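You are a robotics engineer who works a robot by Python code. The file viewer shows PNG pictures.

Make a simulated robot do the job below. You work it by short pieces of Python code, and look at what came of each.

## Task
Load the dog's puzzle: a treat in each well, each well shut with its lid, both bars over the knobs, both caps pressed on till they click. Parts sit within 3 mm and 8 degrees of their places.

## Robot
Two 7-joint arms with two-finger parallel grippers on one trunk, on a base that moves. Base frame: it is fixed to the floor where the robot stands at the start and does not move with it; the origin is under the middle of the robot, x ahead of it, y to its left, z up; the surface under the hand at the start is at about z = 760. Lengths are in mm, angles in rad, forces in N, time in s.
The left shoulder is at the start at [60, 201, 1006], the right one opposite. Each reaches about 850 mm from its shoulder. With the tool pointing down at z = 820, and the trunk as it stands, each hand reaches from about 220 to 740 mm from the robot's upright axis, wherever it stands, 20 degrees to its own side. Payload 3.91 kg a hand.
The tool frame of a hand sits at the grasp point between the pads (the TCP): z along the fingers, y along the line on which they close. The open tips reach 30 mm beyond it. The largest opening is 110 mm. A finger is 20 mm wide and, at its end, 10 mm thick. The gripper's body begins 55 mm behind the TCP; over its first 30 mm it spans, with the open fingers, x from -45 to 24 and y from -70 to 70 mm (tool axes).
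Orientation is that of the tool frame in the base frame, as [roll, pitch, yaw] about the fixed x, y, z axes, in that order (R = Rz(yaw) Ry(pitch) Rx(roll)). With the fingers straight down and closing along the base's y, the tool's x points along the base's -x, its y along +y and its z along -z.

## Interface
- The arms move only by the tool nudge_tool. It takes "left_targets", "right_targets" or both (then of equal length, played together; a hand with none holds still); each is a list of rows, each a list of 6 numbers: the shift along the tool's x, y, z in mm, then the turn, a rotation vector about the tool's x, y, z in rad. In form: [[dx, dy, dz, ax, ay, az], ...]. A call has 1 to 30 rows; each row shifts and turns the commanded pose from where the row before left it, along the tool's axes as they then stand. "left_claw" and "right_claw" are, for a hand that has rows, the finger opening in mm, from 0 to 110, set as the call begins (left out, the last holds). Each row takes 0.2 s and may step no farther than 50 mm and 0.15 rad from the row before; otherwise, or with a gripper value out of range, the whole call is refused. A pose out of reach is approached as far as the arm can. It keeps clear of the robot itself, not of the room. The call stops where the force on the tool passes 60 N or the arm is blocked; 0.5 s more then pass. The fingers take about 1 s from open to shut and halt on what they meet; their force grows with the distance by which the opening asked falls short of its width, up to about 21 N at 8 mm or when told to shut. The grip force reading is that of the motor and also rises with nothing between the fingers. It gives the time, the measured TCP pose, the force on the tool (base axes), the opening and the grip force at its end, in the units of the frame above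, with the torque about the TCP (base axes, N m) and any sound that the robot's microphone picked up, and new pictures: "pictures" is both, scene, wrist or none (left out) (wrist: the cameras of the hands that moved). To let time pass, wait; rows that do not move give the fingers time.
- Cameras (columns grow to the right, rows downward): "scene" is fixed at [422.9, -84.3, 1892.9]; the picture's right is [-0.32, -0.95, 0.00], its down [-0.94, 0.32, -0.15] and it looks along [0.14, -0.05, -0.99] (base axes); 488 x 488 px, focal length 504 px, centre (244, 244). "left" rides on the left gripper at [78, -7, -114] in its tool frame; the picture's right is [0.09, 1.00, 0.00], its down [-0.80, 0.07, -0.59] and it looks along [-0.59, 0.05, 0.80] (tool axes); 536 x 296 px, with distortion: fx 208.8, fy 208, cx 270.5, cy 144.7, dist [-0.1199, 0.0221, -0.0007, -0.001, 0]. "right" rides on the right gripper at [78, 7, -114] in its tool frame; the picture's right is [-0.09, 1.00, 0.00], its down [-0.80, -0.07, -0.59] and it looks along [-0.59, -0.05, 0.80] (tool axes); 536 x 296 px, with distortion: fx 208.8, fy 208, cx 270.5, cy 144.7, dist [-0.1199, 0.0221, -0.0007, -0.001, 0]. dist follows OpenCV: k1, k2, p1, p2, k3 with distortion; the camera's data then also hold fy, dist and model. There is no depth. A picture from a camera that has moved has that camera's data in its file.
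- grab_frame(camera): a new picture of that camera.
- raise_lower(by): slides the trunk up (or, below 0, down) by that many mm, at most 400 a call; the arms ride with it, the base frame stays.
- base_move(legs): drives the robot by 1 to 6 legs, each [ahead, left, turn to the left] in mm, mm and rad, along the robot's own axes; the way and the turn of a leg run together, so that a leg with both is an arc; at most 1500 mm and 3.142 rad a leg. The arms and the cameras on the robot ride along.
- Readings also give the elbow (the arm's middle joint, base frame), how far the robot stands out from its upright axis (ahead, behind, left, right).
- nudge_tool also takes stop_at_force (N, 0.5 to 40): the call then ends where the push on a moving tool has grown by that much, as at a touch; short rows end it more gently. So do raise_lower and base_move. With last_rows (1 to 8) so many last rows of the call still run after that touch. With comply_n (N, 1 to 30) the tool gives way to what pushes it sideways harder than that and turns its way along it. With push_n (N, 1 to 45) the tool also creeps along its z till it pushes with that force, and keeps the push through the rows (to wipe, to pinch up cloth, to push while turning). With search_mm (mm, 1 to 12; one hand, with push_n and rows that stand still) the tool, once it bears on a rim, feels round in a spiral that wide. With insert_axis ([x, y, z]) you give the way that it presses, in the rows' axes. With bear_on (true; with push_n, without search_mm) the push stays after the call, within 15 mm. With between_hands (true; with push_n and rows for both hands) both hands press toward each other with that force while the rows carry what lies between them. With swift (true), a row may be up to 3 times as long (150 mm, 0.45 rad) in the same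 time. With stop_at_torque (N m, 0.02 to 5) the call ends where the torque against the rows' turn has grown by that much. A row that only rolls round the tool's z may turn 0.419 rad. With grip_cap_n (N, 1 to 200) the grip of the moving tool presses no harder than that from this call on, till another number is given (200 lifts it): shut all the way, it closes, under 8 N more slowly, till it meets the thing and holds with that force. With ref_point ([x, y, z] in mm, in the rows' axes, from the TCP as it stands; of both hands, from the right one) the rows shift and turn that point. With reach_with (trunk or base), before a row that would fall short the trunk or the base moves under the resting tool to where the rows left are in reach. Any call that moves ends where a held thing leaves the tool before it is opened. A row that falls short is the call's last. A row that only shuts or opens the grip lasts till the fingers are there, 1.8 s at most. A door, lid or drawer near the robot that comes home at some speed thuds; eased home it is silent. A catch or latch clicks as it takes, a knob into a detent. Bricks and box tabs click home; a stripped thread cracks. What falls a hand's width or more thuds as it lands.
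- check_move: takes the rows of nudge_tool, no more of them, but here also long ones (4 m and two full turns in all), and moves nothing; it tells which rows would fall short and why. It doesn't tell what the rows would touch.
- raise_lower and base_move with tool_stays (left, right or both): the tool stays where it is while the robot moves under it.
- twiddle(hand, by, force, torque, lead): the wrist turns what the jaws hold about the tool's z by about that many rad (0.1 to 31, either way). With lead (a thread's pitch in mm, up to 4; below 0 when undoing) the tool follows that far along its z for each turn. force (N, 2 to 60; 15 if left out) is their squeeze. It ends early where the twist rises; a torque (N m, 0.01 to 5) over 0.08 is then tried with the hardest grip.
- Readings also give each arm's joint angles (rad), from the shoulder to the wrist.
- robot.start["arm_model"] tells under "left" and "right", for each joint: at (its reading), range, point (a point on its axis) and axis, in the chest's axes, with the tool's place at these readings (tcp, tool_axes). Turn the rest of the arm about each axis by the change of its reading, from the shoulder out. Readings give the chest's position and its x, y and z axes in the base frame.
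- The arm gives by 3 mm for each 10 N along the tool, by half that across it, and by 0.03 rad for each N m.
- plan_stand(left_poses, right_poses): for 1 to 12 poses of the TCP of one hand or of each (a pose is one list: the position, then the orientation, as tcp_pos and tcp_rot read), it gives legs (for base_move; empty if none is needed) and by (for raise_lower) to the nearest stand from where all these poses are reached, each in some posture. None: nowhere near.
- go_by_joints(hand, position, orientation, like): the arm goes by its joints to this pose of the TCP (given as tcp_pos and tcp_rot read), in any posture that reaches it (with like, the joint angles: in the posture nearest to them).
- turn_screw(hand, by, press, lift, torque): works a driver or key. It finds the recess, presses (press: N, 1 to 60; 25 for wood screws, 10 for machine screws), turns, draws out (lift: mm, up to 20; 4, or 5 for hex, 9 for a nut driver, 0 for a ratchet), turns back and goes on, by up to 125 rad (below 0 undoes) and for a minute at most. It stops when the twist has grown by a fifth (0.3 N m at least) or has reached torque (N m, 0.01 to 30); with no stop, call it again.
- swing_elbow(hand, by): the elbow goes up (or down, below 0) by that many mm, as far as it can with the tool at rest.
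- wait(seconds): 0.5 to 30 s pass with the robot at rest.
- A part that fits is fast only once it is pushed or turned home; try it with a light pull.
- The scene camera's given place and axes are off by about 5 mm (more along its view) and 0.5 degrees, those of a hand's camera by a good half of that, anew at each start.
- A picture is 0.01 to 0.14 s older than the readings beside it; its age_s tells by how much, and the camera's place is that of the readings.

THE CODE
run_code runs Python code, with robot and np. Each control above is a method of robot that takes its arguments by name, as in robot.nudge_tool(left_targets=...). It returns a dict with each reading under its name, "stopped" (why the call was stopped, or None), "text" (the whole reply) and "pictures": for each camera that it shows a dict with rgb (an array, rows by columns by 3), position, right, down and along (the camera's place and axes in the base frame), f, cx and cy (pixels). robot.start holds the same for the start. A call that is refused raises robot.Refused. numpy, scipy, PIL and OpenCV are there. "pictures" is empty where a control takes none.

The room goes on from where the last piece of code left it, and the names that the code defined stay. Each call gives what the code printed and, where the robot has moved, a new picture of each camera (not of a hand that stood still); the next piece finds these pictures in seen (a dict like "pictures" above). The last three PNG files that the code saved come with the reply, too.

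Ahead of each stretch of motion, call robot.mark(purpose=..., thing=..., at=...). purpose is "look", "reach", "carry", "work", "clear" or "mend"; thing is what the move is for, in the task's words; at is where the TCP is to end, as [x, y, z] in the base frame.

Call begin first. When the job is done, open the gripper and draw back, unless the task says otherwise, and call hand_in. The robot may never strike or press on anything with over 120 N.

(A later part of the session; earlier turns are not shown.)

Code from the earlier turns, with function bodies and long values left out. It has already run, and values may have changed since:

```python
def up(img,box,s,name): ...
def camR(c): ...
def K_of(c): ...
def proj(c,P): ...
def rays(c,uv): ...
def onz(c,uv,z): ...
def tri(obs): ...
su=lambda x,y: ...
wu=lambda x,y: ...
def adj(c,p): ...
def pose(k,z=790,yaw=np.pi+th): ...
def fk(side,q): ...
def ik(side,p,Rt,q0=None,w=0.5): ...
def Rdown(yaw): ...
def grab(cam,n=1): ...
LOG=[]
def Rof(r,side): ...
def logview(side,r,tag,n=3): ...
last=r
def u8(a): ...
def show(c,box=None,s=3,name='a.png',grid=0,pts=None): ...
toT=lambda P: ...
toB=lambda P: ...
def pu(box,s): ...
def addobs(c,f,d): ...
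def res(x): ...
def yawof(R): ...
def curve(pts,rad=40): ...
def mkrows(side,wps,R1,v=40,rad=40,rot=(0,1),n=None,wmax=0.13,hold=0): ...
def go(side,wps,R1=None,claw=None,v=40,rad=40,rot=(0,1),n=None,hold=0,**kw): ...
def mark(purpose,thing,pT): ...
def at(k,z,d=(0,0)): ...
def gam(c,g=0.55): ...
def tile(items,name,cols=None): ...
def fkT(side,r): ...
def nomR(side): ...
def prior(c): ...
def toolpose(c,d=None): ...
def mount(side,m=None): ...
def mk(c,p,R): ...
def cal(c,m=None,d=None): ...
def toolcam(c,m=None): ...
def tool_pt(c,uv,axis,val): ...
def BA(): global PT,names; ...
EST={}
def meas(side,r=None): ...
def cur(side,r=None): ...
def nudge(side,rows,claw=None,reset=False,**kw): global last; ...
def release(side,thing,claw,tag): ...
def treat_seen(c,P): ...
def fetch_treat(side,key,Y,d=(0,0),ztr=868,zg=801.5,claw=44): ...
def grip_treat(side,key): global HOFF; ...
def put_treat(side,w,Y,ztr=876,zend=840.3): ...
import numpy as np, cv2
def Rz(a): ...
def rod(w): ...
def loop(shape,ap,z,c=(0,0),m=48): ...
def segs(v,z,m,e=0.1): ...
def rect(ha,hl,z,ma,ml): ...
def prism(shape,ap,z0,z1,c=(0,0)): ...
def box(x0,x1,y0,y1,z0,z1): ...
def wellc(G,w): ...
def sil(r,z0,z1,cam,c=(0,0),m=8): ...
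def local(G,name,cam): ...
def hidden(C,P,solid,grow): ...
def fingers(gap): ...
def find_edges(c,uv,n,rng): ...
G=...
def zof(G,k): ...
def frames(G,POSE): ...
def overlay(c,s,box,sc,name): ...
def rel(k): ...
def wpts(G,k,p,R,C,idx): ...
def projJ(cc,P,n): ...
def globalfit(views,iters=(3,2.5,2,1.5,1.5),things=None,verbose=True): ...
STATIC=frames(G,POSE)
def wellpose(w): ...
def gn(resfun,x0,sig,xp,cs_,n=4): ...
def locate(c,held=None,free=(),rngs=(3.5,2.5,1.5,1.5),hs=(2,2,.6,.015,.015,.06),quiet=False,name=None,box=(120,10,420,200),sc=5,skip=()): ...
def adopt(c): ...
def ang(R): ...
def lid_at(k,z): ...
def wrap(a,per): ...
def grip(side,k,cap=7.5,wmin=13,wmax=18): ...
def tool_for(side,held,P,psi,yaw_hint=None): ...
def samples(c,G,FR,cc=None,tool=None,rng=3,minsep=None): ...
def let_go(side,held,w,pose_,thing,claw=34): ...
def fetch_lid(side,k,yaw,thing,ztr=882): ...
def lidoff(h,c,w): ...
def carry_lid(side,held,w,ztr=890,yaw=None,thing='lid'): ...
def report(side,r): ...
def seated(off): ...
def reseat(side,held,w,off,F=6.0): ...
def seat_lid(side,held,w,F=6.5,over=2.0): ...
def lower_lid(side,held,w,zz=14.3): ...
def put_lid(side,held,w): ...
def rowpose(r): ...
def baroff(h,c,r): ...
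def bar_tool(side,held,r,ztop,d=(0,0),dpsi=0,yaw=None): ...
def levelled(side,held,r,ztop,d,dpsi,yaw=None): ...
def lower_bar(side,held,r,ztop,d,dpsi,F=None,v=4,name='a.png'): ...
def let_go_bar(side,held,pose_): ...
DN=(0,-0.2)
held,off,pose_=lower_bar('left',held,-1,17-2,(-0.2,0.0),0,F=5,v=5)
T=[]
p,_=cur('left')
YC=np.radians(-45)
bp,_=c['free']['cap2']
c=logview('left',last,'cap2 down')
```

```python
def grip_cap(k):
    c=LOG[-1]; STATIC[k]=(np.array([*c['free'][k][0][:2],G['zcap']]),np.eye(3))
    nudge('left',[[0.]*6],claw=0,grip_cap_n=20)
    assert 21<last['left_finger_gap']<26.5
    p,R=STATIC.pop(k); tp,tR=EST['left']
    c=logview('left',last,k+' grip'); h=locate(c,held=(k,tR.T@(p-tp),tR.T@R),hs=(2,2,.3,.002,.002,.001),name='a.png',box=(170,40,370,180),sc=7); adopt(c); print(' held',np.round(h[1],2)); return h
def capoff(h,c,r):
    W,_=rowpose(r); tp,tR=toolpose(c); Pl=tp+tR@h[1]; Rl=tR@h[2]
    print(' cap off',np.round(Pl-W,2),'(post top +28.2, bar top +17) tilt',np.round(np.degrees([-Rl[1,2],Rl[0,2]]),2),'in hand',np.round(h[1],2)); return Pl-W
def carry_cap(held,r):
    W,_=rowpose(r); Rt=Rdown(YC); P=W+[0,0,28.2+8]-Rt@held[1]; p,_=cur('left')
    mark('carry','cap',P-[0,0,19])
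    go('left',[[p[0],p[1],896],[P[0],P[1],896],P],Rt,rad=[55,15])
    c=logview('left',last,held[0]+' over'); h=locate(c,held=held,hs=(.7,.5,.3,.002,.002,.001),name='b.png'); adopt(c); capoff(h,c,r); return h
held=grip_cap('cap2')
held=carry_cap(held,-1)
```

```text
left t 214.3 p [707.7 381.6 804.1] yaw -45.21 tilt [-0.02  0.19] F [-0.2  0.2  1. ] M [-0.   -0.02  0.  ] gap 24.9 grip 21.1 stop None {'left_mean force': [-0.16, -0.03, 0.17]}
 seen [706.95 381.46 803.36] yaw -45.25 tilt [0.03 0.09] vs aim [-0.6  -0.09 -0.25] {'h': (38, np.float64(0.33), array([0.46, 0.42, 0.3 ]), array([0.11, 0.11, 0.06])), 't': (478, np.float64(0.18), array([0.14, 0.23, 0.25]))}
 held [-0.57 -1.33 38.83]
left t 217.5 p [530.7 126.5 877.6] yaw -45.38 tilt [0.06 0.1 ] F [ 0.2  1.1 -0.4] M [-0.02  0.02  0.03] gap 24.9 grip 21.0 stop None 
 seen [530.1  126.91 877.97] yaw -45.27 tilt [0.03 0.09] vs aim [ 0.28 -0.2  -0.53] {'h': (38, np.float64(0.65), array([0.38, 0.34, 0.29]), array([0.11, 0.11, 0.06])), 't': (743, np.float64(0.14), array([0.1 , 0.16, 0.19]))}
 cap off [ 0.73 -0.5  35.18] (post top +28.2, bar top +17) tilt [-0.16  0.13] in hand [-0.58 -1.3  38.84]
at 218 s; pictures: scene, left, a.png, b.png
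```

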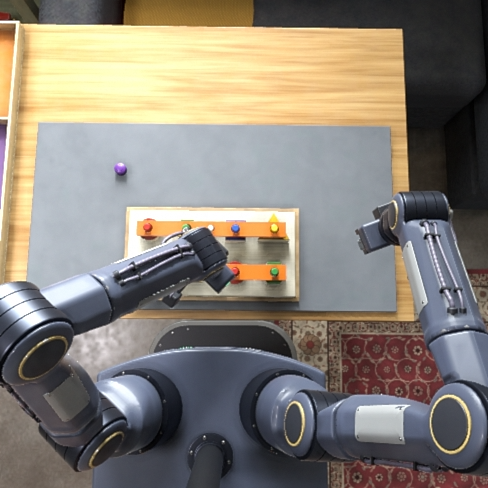

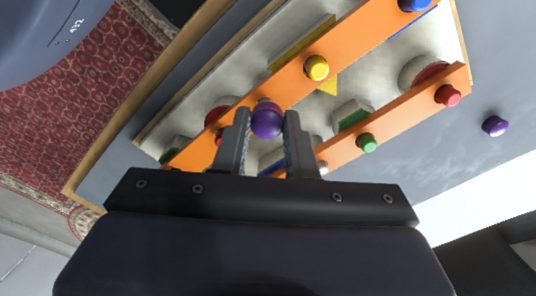

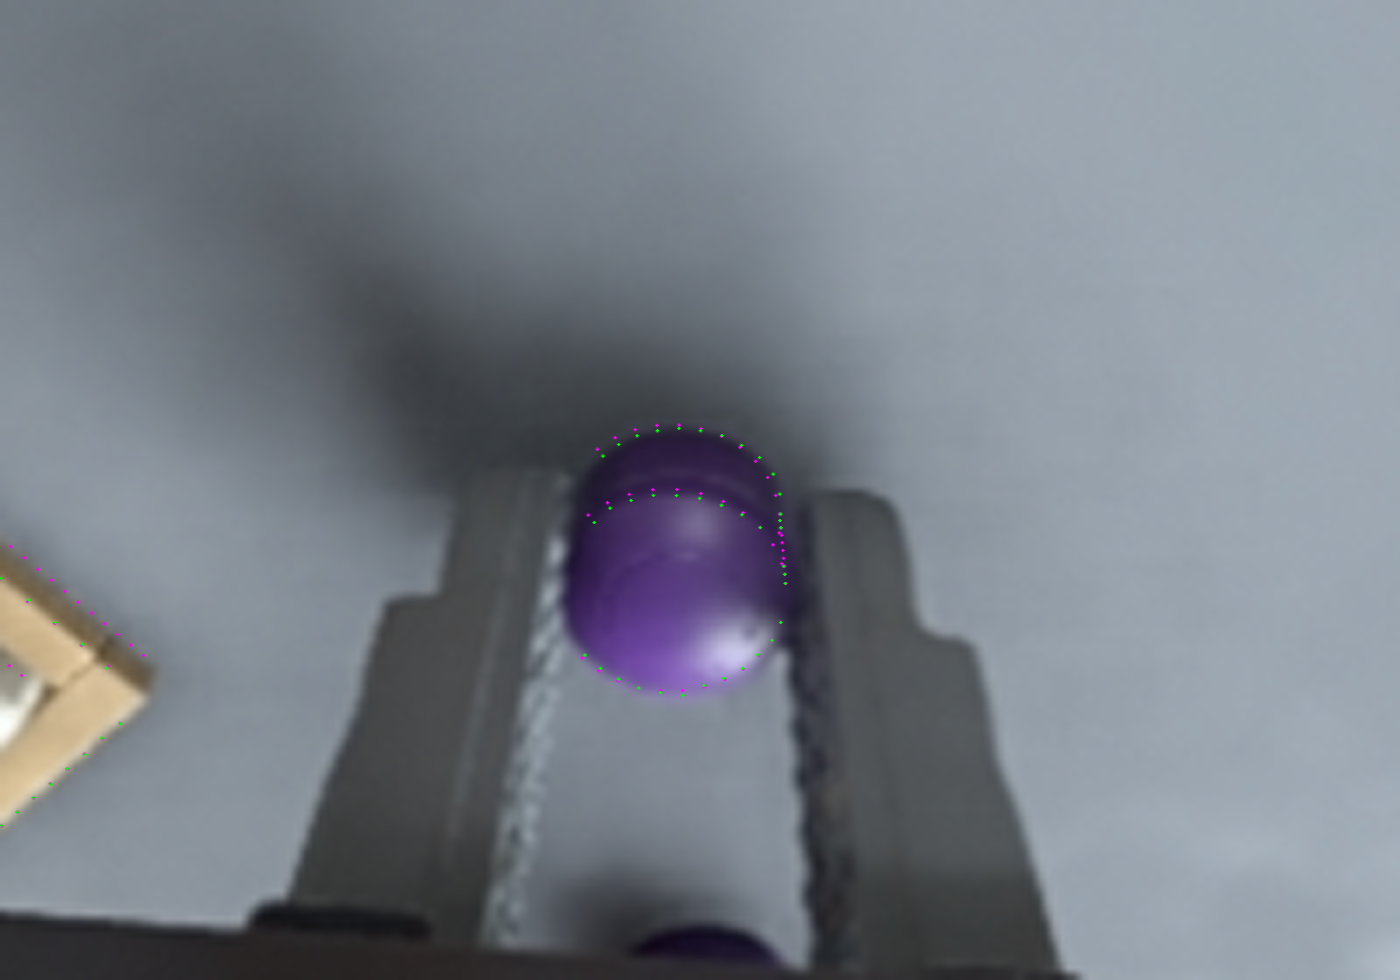

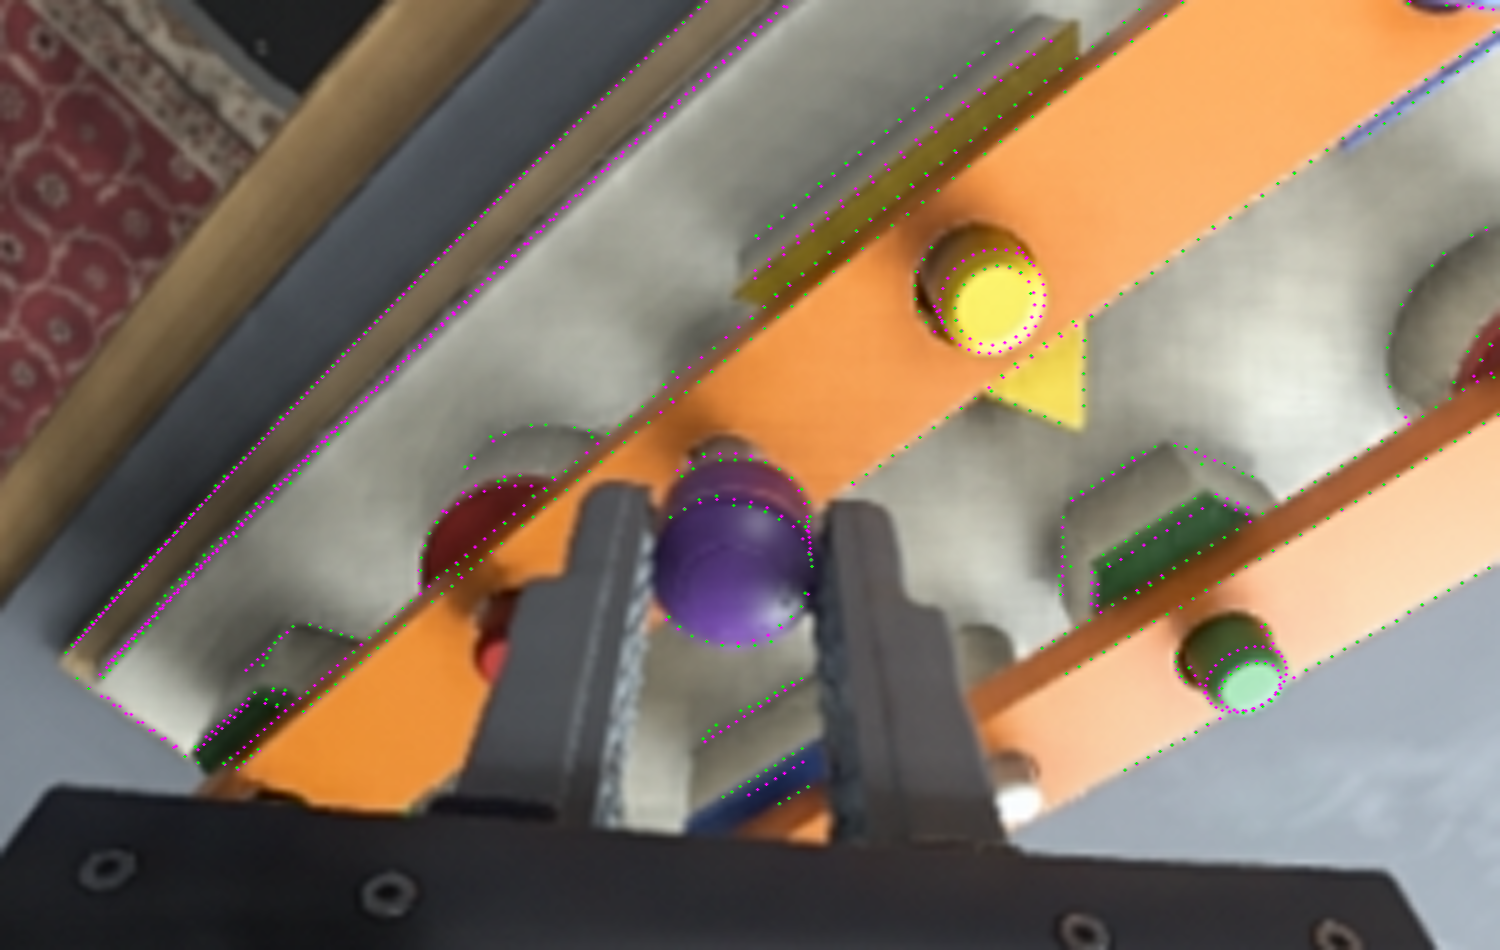

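```python
held=(held[0],np.array([-0.65,-0.2,38.8]),held[2]); capoff(held,LOG[-1],-1)
def lower_cap(held,r,z,F=None,v=4,**kw):
    W,_=rowpose(r); p,R=cur('left'); P=W+[0,0,z]-R@held[1]
    wp=[[P[0],P[1],p[2]-1],P] if p[2]-P[2]>9 else [P]
    res=go('left',wp,R,v=v,rad=.8,**({'stop_at_force':F} if F else {}),**kw)
    c=logview('left',last,held[0]+' low'); h=locate(c,held=held,hs=(.3,.02,1.5,.002,.002,.001),name='a.png',box=(170,40,370,180),sc=7); adopt(c)
    print(' by grip:',end=''); o=capoff(held,c,r); print(' by sight:',end=''); capoff(h,c,r); return o
off=lower_cap(held,-1,30.3)
```

```text
cap off [ 1.56  0.22 35.21] (post top +28.2, bar top +17) tilt [-0.16  0.13] in hand [-0.65 -0.2  38.8 ]
left t 218.5 p [528.5 126.8 874. ] yaw -45.38 tilt [0.06 0.1 ] F [ 0.4 -0.4  0.4] M [0.01 0.   0.02] gap 24.9 grip 21.0 stop None 
 seen [529.24 128.   873.15] yaw -45.27 tilt [0.07 0.06] vs aim [ 0.73  1.26 -0.24] {'h': (32, np.float64(0.2), array([0.27, 0.02, 0.66]), array([0.11, 0.11, 0.06])), 't': (708, np.float64(0.15), array([0.1 , 0.16, 0.2 ]))}
 by grip: cap off [ 0.73  1.34 30.39] (post top +28.2, bar top +17) tilt [-0.11  0.11] in hand [-0.65 -0.2  38.8 ]
 by sight: cap off [ 0.78  1.29 31.11] (post top +28.2, bar top +17) tilt [-0.11  0.11] in hand [-0.73 -0.2  38.08]
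at 219 s; pictures: scene, left, a.png
```

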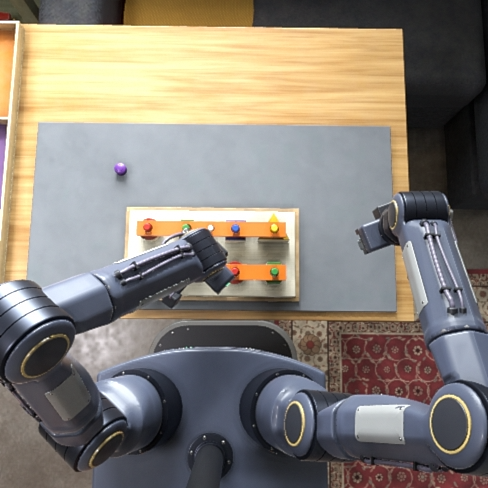

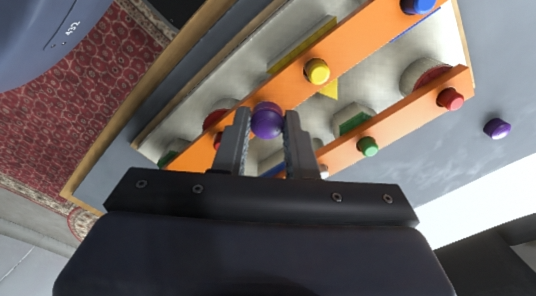

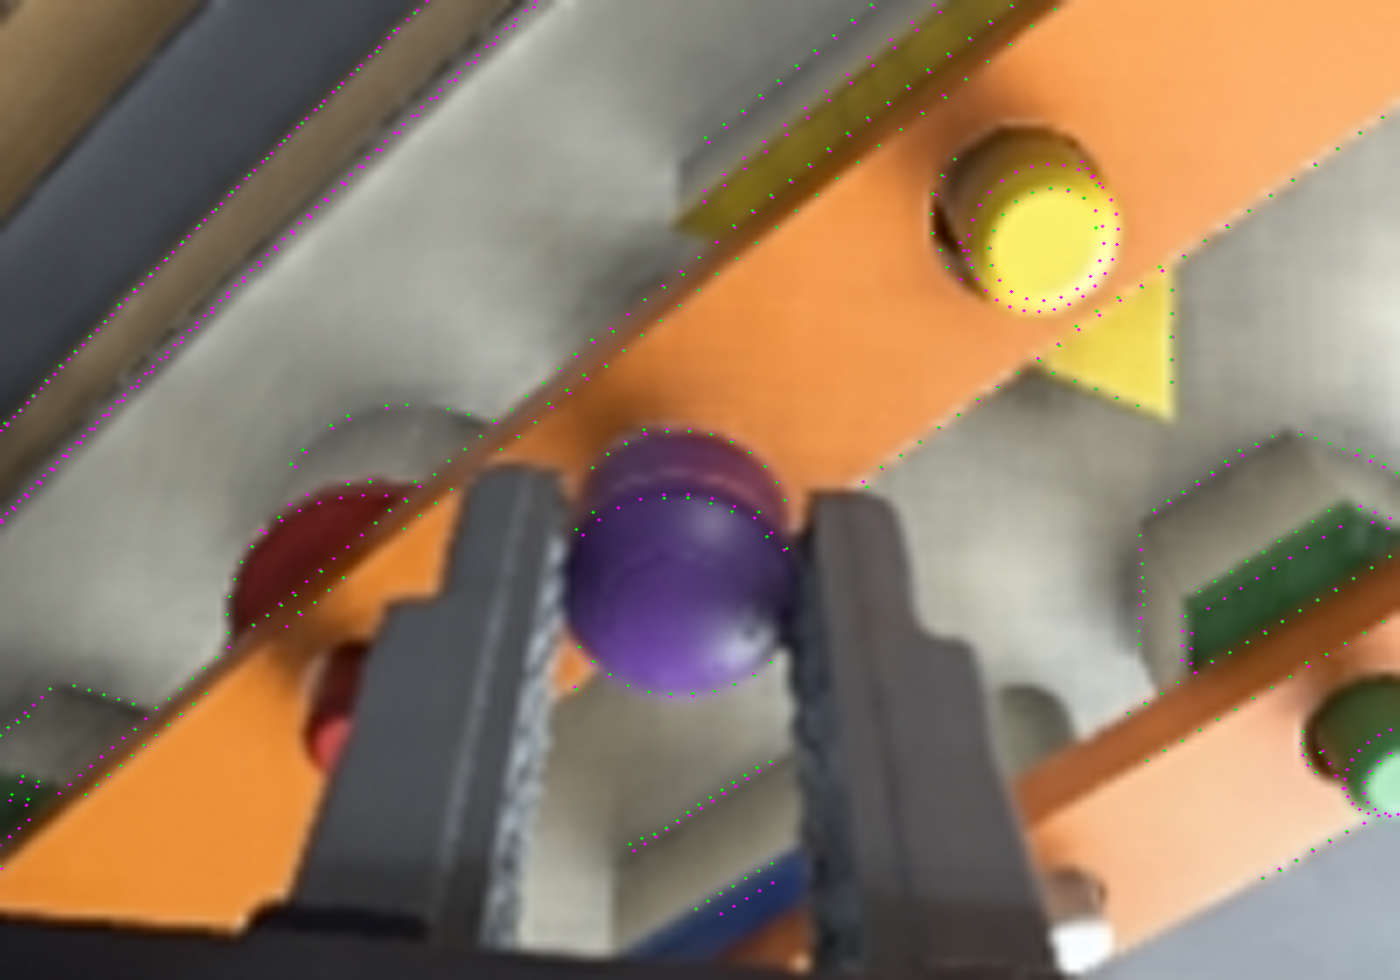

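```python
p,R=cur('left'); q=p-0.8*np.array([off[0],off[1],0])
mark('work','cap',q-[0,0,13.4])
def see_cap(held,r):
    c=logview('left',last,held[0]+' low'); h=locate(c,held=held,hs=(.3,.02,1.5,.002,.002,.001),name='a.png',box=(170,40,370,180),sc=7); adopt(c)
    print(' by grip:',end=''); o=capoff(held,c,r); print(' by sight:',end=''); capoff(h,c,r); return o
r=go('left',[q-[0,0,.6],q-[0,0,13.4]],R,v=3,rad=.6,stop_at_force=6)
print([l for l in r['text'].split('\n') if 'sound' in l or 'click' in l])
off=see_cap(held,-1)
```

```text
left t 220.3 p [527.7 126.4 860.3] yaw -45.26 tilt [0.02 0.31] F [0.1 1.1 3.9] M [ 0.05  0.02 -0.02] gap 24.9 grip 21.7 stop None 
[]
 seen [528.42 126.65 861.36] yaw -45.25 tilt [0.08 0.18] vs aim [ 0.09 -0.08  1.42] {'h': (34, np.float64(0.13), array([0.28, 0.02, 0.61]), array([0.11, 0.11, 0.06])), 't': (653, np.float64(0.17), array([0.1 , 0.15, 0.16]))}
 by grip: cap off [-0.18 -0.   18.6 ] (post top +28.2, bar top +17) tilt [-0.1   0.22] in hand [-0.65 -0.2  38.8 ]
 by sight: cap off [-0.14 -0.04 19.18] (post top +28.2, bar top +17) tilt [-0.1   0.22] in hand [-0.7  -0.2  38.23]
at 220 s; pictures: scene, left, a.png
```

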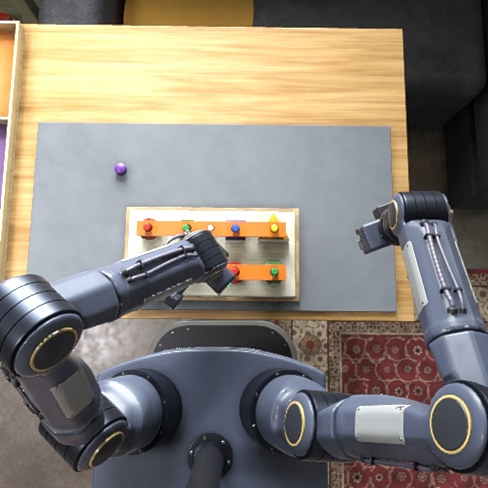

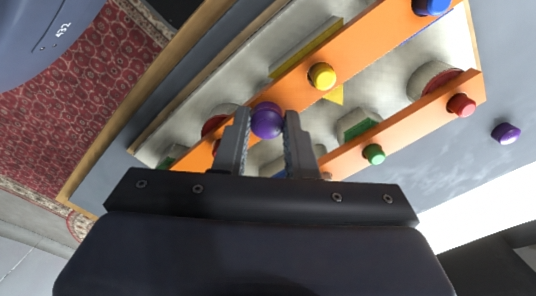

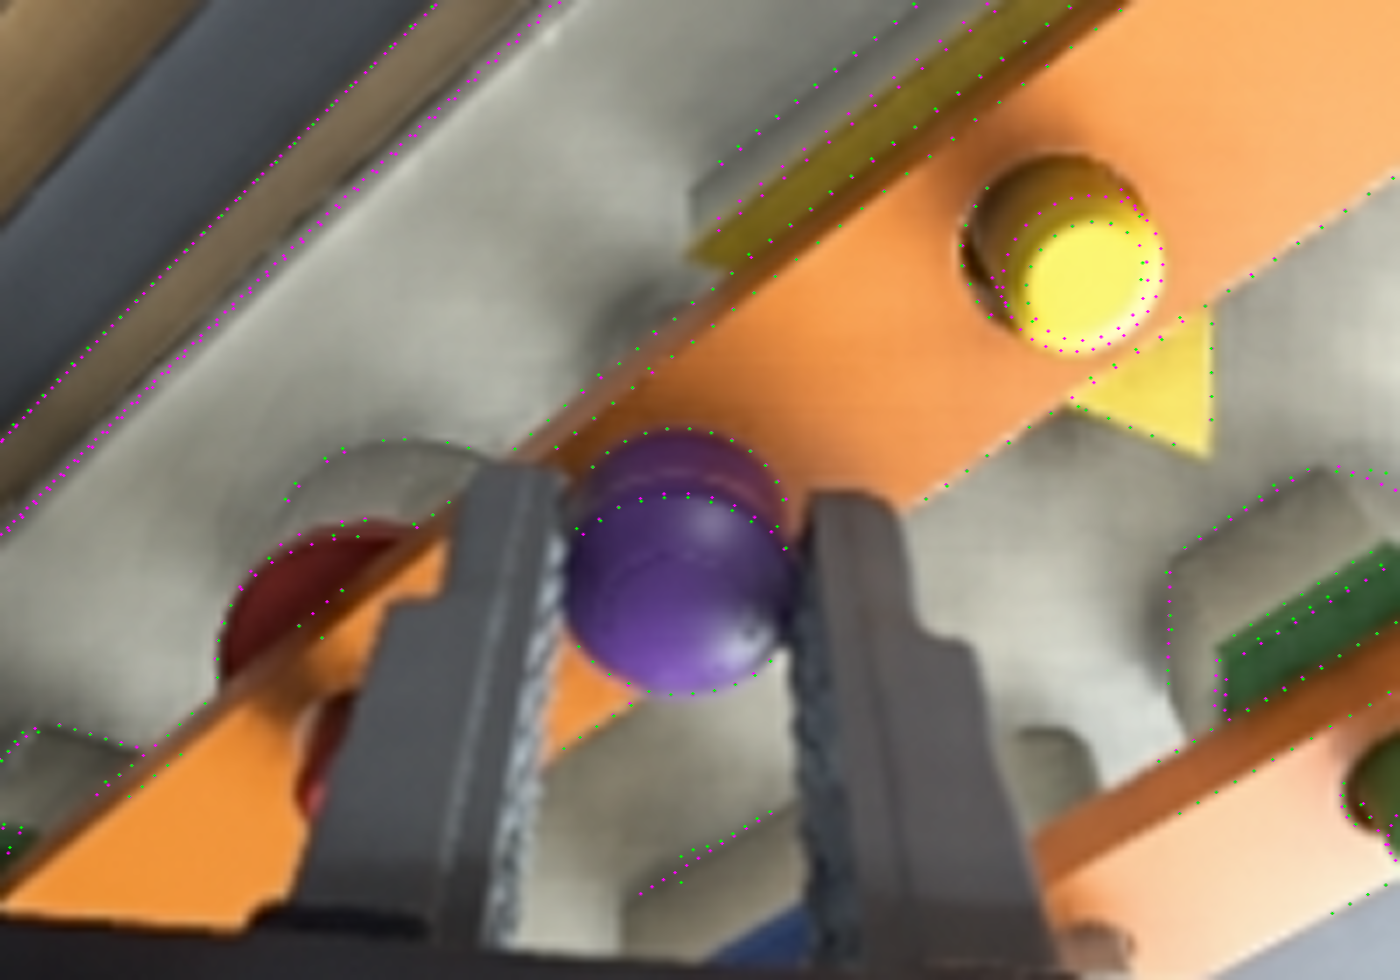

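```python
r=nudge('left',[[0,0,1.5,0,0,0]]*4,stop_at_force=18)
print(r['text'])
off=see_cap(held,-1)
```

```text
left t 222.0 p [526.7 126.2 860.1] yaw -45.38 tilt [0.23 0.18] F [0.2 0.2 0.5] M [-0.01 -0.   -0.02] gap 24.9 grip 21.3 stop stopped in row 4 (left hand): the force on the tool changed by as much as was asked;  {'heard': 'snap'}
t: 222.0
left_tcp_pos: [538.7, -55.9, 860.1]
left_tcp_rot: [3.141, -0.005, 2.011]
left_contact_force: [0.3, 0.1, 0.5]
left_ft_torque: [-0.01, 0.0, -0.02]
left_finger_gap: 24.9
left_grasp_force: 21.3
left_joint angles: [-0.628, 0.656, 0.016, 2.03, -0.449, 0.726, 0.229]
left_elbow: [492.6, 144.7, 1303.1]
right_tcp_pos: [482.1, -379.2, 957.1]
right_tcp_rot: [-3.141, 0.005, -3.131]
right_contact_force: [-0.2, -0.1, 0.3]
right_ft_torque: [0.0, 0.0, -0.01]
right_finger_gap: 50.0
right_grasp_force: 0.0
right_joint angles: [0.129, 0.169, -0.056, 1.894, -0.386, 1.038, -0.344]
right_elbow: [221.1, -292.7, 1319.7]
left joints allow a turn about the tool's z of: [3.84, -4.189]
trunk travel left (down, up): [-452.0, 138.0]
robot x, y, heading: [221.4, 47.7, -0.341]
stands out: [438.0, 287.0, 301.0, 382.0]
chest position: [221.4, 50.2, 1007.9]
chest axes: [[0.9429, -0.3332, -0.0021], [0.3331, 0.9429, -0.0031], [0.003, 0.0022, 1.0]]
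heard: snap
stopped in row 4 (left hand): the force on the tool changed by as much as was asked; the commanded pose now lies on the row's line, as far along as the tool got
 seen [527.97 126.87 860.15] yaw -45.27 tilt [0.15 0.09] vs aim [1.29 0.66 0.05] {'h': (34, np.float64(0.13), array([0.28, 0.02, 0.61]), array([0.11, 0.11, 0.06])), 't': (636, np.float64(0.17), array([0.1 , 0.15, 0.17]))}
 by grip: cap off [-0.57  0.27 17.39] (post top +28.2, bar top +17) tilt [-0.03  0.13] in hand [-0.65 -0.2  38.8 ]
 by sight: cap off [-0.53  0.23 17.98] (post top +28.2, bar top +17) tilt [-0.03  0.13] in hand [-0.7  -0.2  38.21]
at 222 s; pictures: scene, a.png
```

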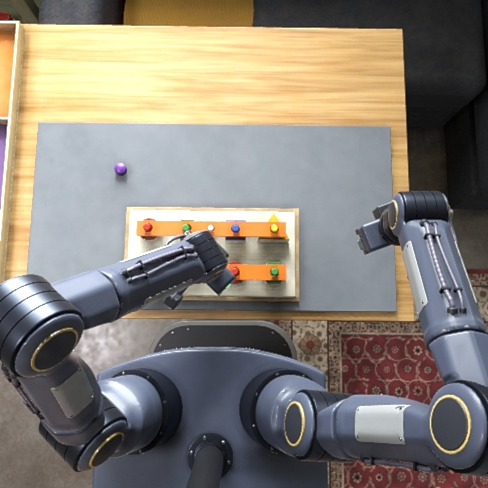

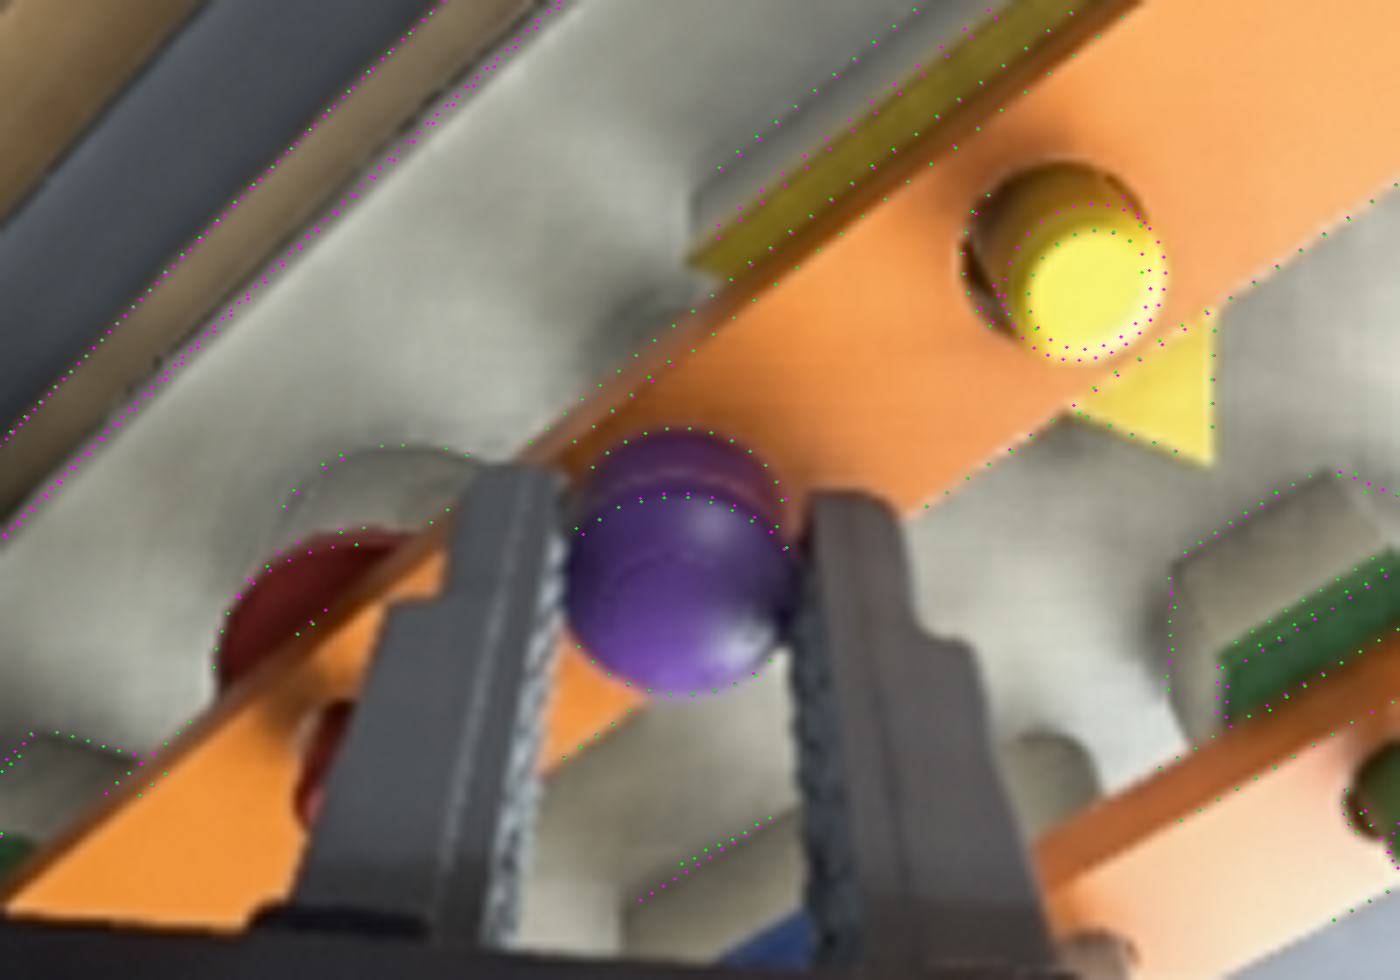

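```python
z0=cur('left')[0][2]
r=nudge('left',[[0,0,-0.5,0,0,0]]*6,stop_at_force=2.5)
print(r['stopped'],r.get('heard'))
off=see_cap(held,-1)
```

```text
left t 222.8 p [526.7 126.2 860.1] yaw -45.09 tilt [-0.02  0.11] F [1.2 0.3 0.3] M [0.03 0.01 0.  ] gap 24.9 grip 21.0 stop stopped in row 2 (left hand): the force on the tool changed by as much as was asked;  
stopped in row 2 (left hand): the force on the tool changed by as much as was asked; the commanded pose now lies on the row's line, as far along as the tool got None
 seen [527.89 126.99 860.2 ] yaw -45.09 tilt [ 0.07 -0.  ] vs aim [1.2  0.78 0.1 ] {'h': (34, np.float64(0.13), array([0.28, 0.02, 0.62]), array([0.11, 0.11, 0.06])), 't': (643, np.float64(0.17), array([0.1 , 0.15, 0.16]))}
 by grip: cap off [-0.59  0.33 17.44] (post top +28.2, bar top +17) tilt [-0.12  0.04] in hand [-0.65 -0.2  38.8 ]
 by sight: cap off [-0.55  0.3  18.01] (post top +28.2, bar top +17) tilt [-0.12  0.04] in hand [-0.7  -0.2  38.23]
at 223 s; pictures: scene, a.png
```

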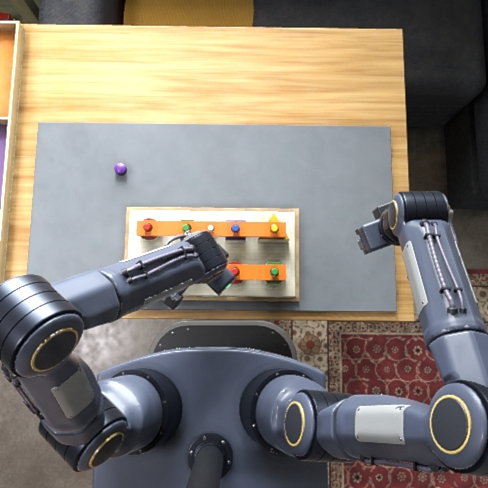

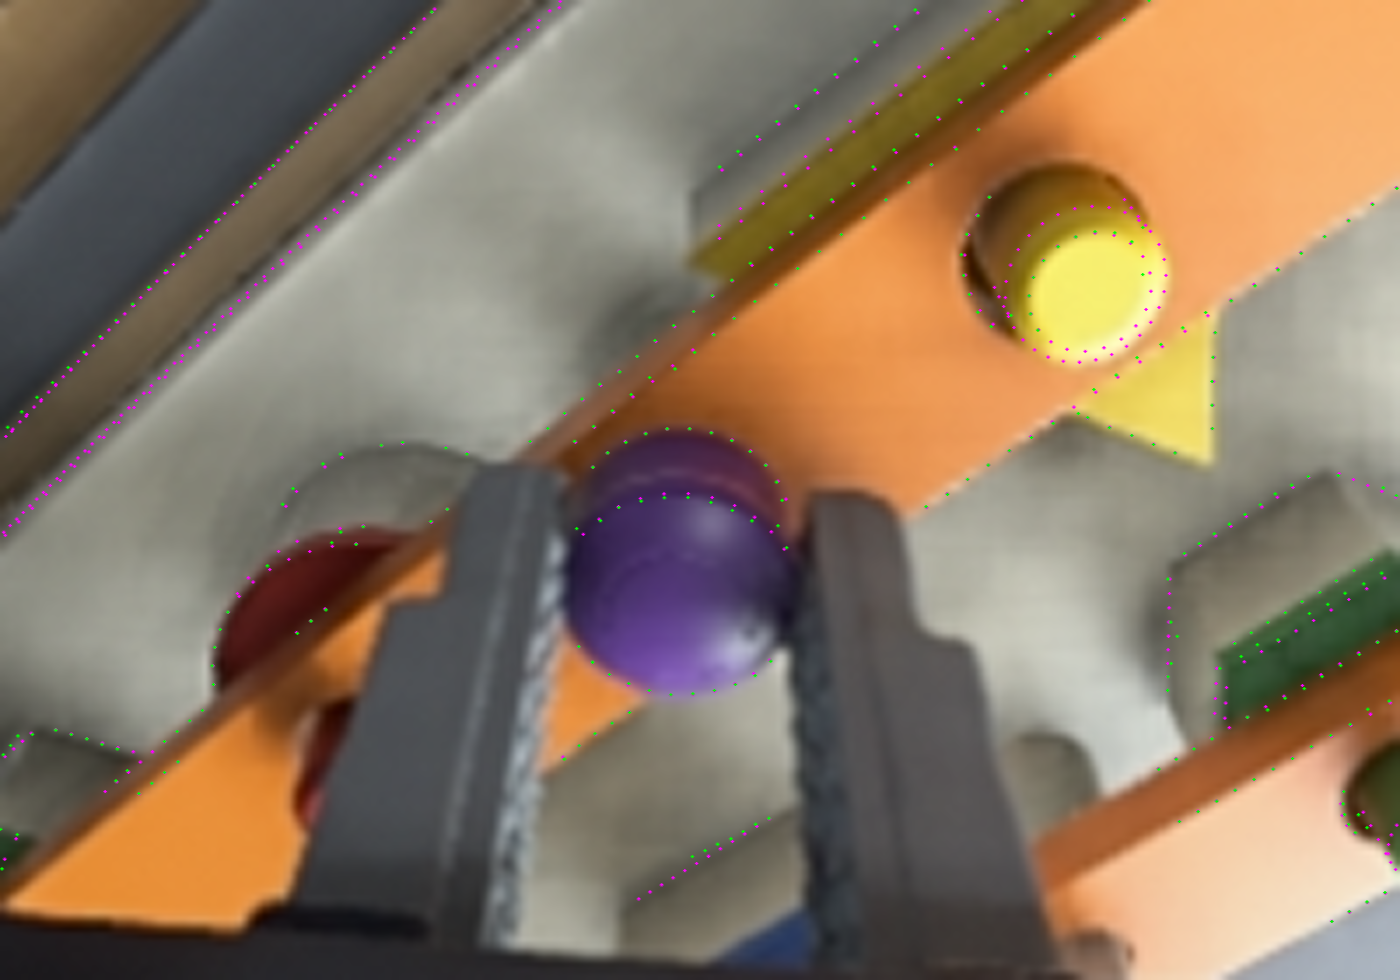

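```python
mark('clear','cap',cur('left')[0]); r=nudge('left',[[0.]*6],claw=44); print(r.get('heard'))
W,_=rowpose(-1); STATIC['cap2']=(W+[-.3,.2,17.6],np.eye(3))
c=logview('left',last,'cap2 rel'); locate(c,free=['cap2']); adopt(c)
p,_=cur('left'); mark('reach','cap',lid_at('cap1',802))
go('left',[[p[0],p[1],890],lid_at('cap1',890),lid_at('cap1',815)],YC,rad=[15,40])
c=logview('left',last,'cap1 hover'); locate(c,free=['cap1']); adopt(c)
bp,_=c['free']['cap1']
go('left',[[bp[0],bp[1],802.3]],cur('left')[1],v=8)
c=logview('left',last,'cap1 down'); locate(c,free=['cap1']); adopt(c); d=c['free']['cap1'][0]-toolpose(c)[0]; print(d); assert np.linalg.norm(d[:2])<2.5
held=grip_cap('cap1')
held=(held[0],np.array([held[1][0],-0.2,held[1][2]]),held[2])
def carry_cap(held,r):
    W,_=rowpose(r); Rt=Rdown(YC); P=W+[0,0,28.2+7]-Rt@held[1]; p,_=cur('left')
    mark('carry','cap',P-[0,0,18])
    go('left',[[p[0],p[1],896],[P[0],P[1],896],P],Rt,rad=[55,15])
    c=logview('left',last,held[0]+' over'); h=locate(c,held=held,hs=(.7,.02,.3,.002,.002,.001),name='b.png'); adopt(c); return h,capoff(h,c,r)
held,off=carry_cap(held,1)
```

```text
left t 223.6 p [528.1 126.6 861.4] yaw -45.09 tilt [-0.1   0.19] F [ 0.   0.  -0.2] M [ 0.01  0.   -0.01] gap 43.8 grip 0.1 stop None {'left_mean force': [0.07, 0.02, -0.04]}
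None
 seen [528.71 126.65 860.35] yaw -45.06 tilt [-0.02  0.1 ] vs aim [ 0.82 -0.34  0.15] {'t': (624, np.float64(0.18), array([0.11, 0.15, 0.17])), 'cap2': (49, np.float64(0.24), array([-0.28, -0.2 , -0.05]), array([ 0.19, -0.04,  0.  ]))}
left t 226.8 p [765.4 333.9 815.7] yaw -45.03 tilt [-0.14 -0.19] F [ 0.  -0.3  0.5] M [0.01 0.01 0.01] gap 43.8 grip 0.0 stop None 
 seen [766.25 333.64 815.1 ] yaw -45.10 tilt [-0.09 -0.16] vs aim [-0.19 -0.64 -0.14] {'t': (245, np.float64(0.28), array([0.24, 0.32, 0.38])), 'cap1': (48, np.float64(0.31), array([-0.29, -0.09, -0.07]), array([ 0.24, -0.06, -0.  ]))}
left t 227.6 p [766.1 334.5 801.1] yaw -45.03 tilt [-0.14 -0.19] F [-0.1  0.4  0.3] M [-0.01 -0.03 -0.03] gap 43.8 grip 0.0 stop None 
 seen [766.6  334.65 801.79] yaw -45.01 tilt [-0.18 -0.22] vs aim [ 0.11  0.23 -0.09] {'t': (142, np.float64(0.29), array([0.25, 0.31, 0.39])), 'cap1': (51, np.float64(0.19), array([-0.88, -0.49, -0.42]), array([ 0.22, -0.01, -0.  ]))}
[ -0.50017925  -0.65427924 -37.42382657]
left t 228.8 p [765.8 334.5 802.9] yaw -45.15 tilt [ 0.35 -0.02] F [-0.8 -0.3  0.9] M [-0.05 -0.01 -0.01] gap 25.1 grip 20.7 stop None {'left_mean force': [-0.25, 0.29, 0.43]}
 seen [766.69 335.01 802.63] yaw -45.11 tilt [ 0.33 -0.05] vs aim [0.09 0.37 0.84] {'h': (32, np.float64(0.67), array([0.48, 0.5 , 0.3 ]), array([0.11, 0.11, 0.06])), 't': (139, np.float64(0.21), array([0.27, 0.32, 0.4 ]))}
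 held [-0.23 -1.54 37.01]
left t 231.6 p [620.2 124.7 877.4] yaw -44.92 tilt [-0.27 -0.14] F [ 0.6 -0.3  0.3] M [-0.04  0.04  0.02] gap 25.1 grip 20.7 stop None 
 seen [621.18 124.83 877.58] yaw -45.05 tilt [-0.17 -0.18] vs aim [ 0.64 -0.32  0.98] {'h': (34, np.float64(0.33), array([0.3 , 0.02, 0.29]), array([0.11, 0.11, 0.06])), 't': (667, np.float64(0.15), array([0.1 , 0.15, 0.14]))}
 cap off [ 0.94 -1.05 36.65] (post top +28.2, bar top +17) tilt [0.01 0.05] in hand [-0.75 -0.2  36.97]
at 232 s; pictures: scene, left, a.png, b.png
```

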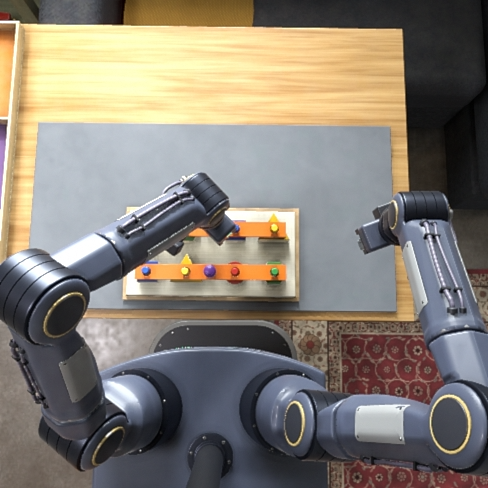

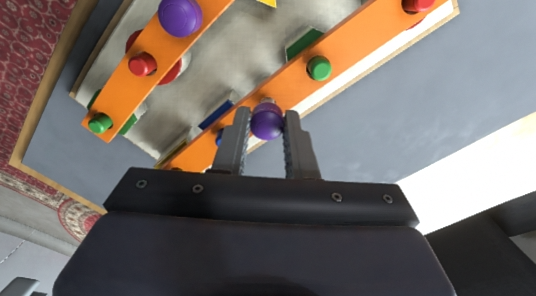

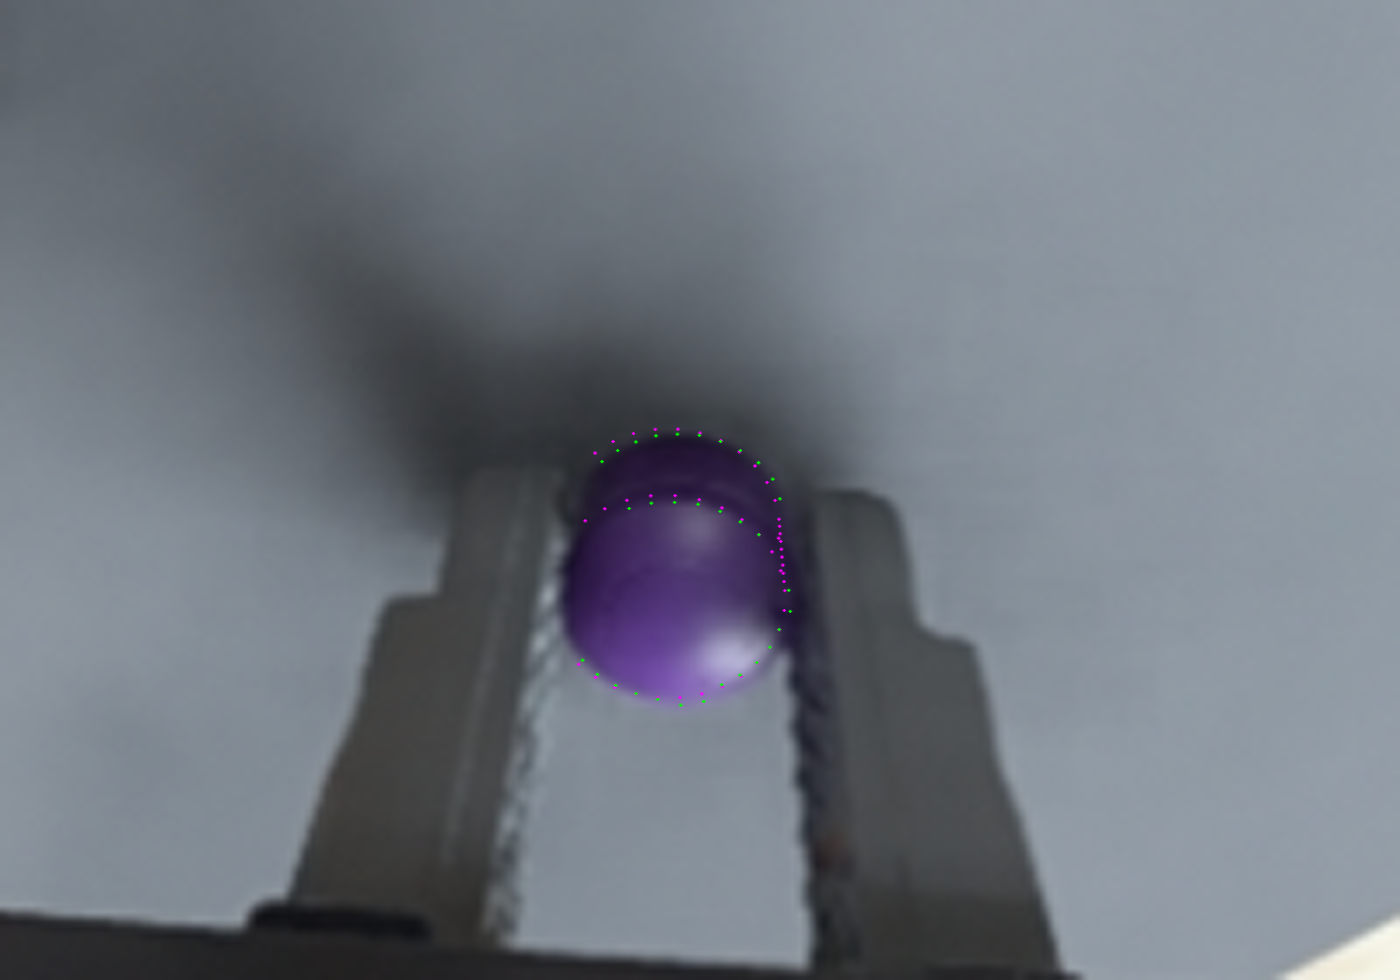

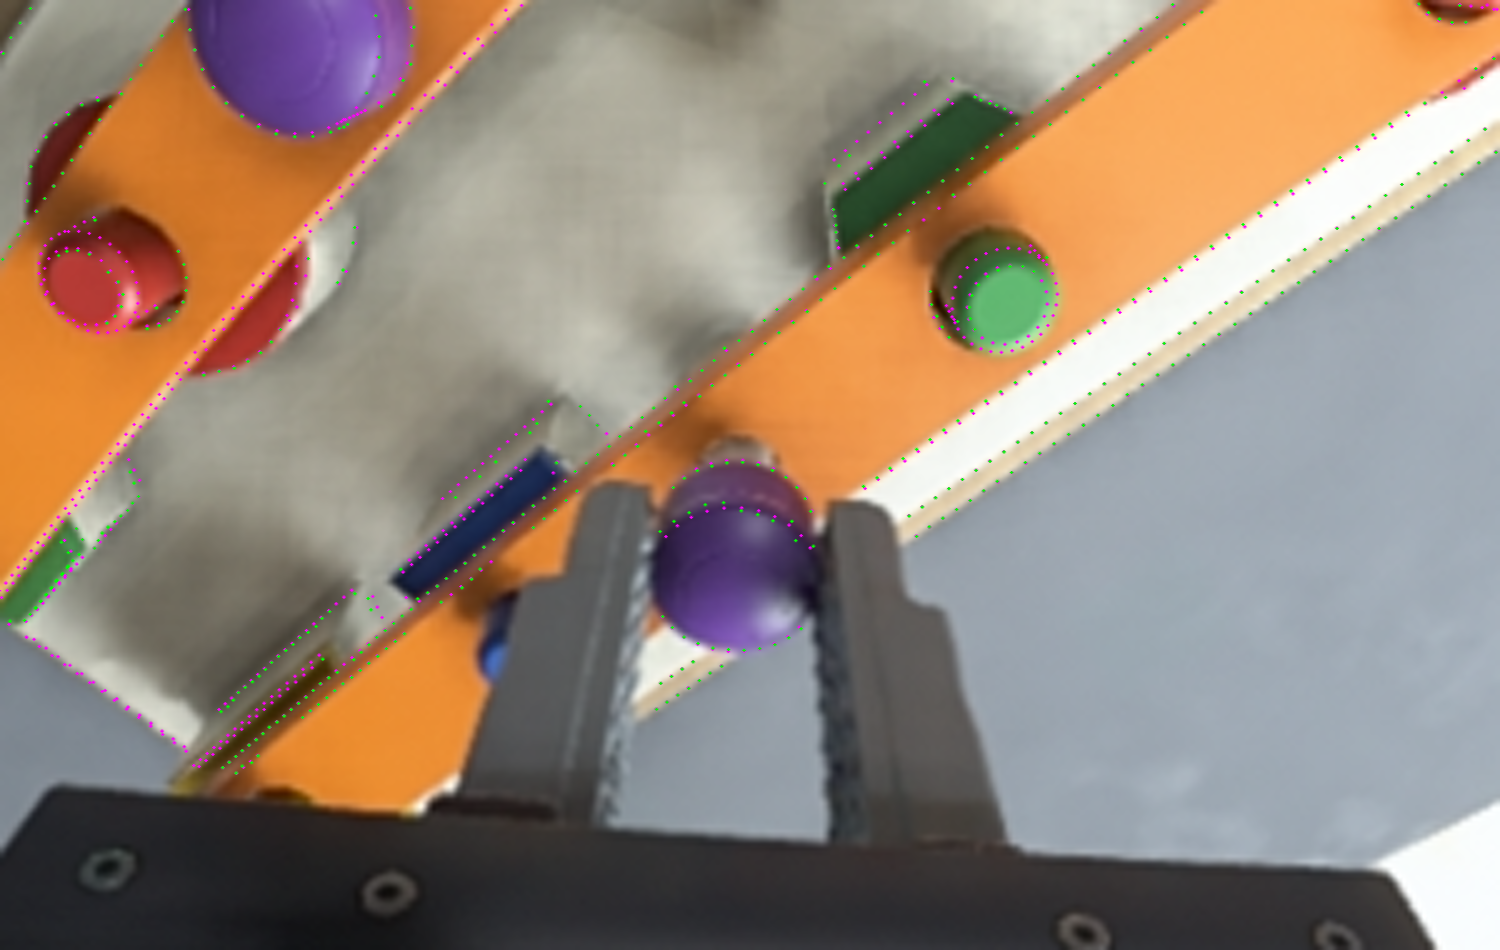

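```python
off=lower_cap(held,1,30.5)
if np.linalg.norm(off[:2])<2:
    p,R=cur('left'); q=p-0.8*np.array([off[0],off[1],0]); dz=off[2]-17
    mark('work','cap',q-[0,0,dz])
    r=go('left',[q-[0,0,.6],q-[0,0,dz]],R,v=3,rad=.6,stop_at_force=7)
    off=see_cap(held,1)
    if off[2]<21 and not r.get('heard'):
        r=nudge('left',[[0,0,1.5,0,0,0]]*5,stop_at_force=18)
        off=see_cap(held,1)
    print('heard',r.get('heard'))
```

```text
left t 232.3 p [620.7 125.8 871.9] yaw -45.03 tilt [-0.31 -0.18] F [ 0.2 -0.3  0.7] M [0.06 0.02 0.02] gap 25.1 grip 21.1 stop None 
 seen [621.04 125.47 872.16] yaw -45.07 tilt [-0.21 -0.22] vs aim [ 0.66 -0.38  0.56] {'h': (34, np.float64(0.45), array([0.28, 0.02, 0.61]), array([0.11, 0.11, 0.06])), 't': (658, np.float64(0.17), array([0.1 , 0.14, 0.14]))}
 by grip: cap off [ 0.83 -0.44 31.23] (post top +28.2, bar top +17) tilt [-0.03  0.01] in hand [-0.75 -0.2  36.97]
 by sight: cap off [ 0.85 -0.46 31.14] (post top +28.2, bar top +17) tilt [-0.03  0.  ] in hand [-0.78 -0.2  37.06]
left t 234.6 p [619.5 126.6 860.5] yaw -45.03 tilt [-0.31 -0.18] F [ 1.4 -0.3  0.5] M [ 0.02  0.02 -0.03] gap 25.1 grip 21.2 stop stopped in row 8 (left hand): the force on the tool changed by as much as was asked;  
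 seen [619.92 126.65 860.36] yaw -45.04 tilt [-0.26 -0.24] vs aim [ 0.39  0.08 -0.14] {'h': (34, np.float64(0.2), array([0.28, 0.02, 0.55]), array([0.11, 0.11, 0.06])), 't': (664, np.float64(0.16), array([0.09, 0.13, 0.11]))}
 by grip: cap off [-0.27  0.7  19.43] (post top +28.2, bar top +17) tilt [-0.07 -0.02] in hand [-0.75 -0.2  36.97]
 by sight: cap off [-0.26  0.69 19.35] (post top +28.2, bar top +17) tilt [-0.07 -0.02] in hand [-0.77 -0.2  37.06]
left t 235.8 p [618.9 126.3 858.8] yaw -45.09 tilt [-0.31 -0.18] F [-1.4  0.6 18.2] M [ 0.04  0.1  -0.05] gap 25.4 grip 20.9 stop None {'heard': 'snap'}
 seen [619.63 126.35 859.15] yaw -45.08 tilt [-0.33 -0.3 ] vs aim [0.76 0.01 0.35] {'h': (35, np.float64(0.25), array([0.28, 0.02, 0.55]), array([0.11, 0.11, 0.06])), 't': (665, np.float64(0.16), array([0.09, 0.12, 0.12]))}
 by grip: cap off [-0.53  0.35 18.22] (post top +28.2, bar top +17) tilt [-0.15 -0.07] in hand [-0.75 -0.2  36.97]
 by sight: cap off [-0.52  0.35 18.2 ] (post top +28.2, bar top +17) tilt [-0.15 -0.07] in hand [-0.76 -0.2  37.  ]
heard snap
at 236 s; pictures: scene, left, a.png
```

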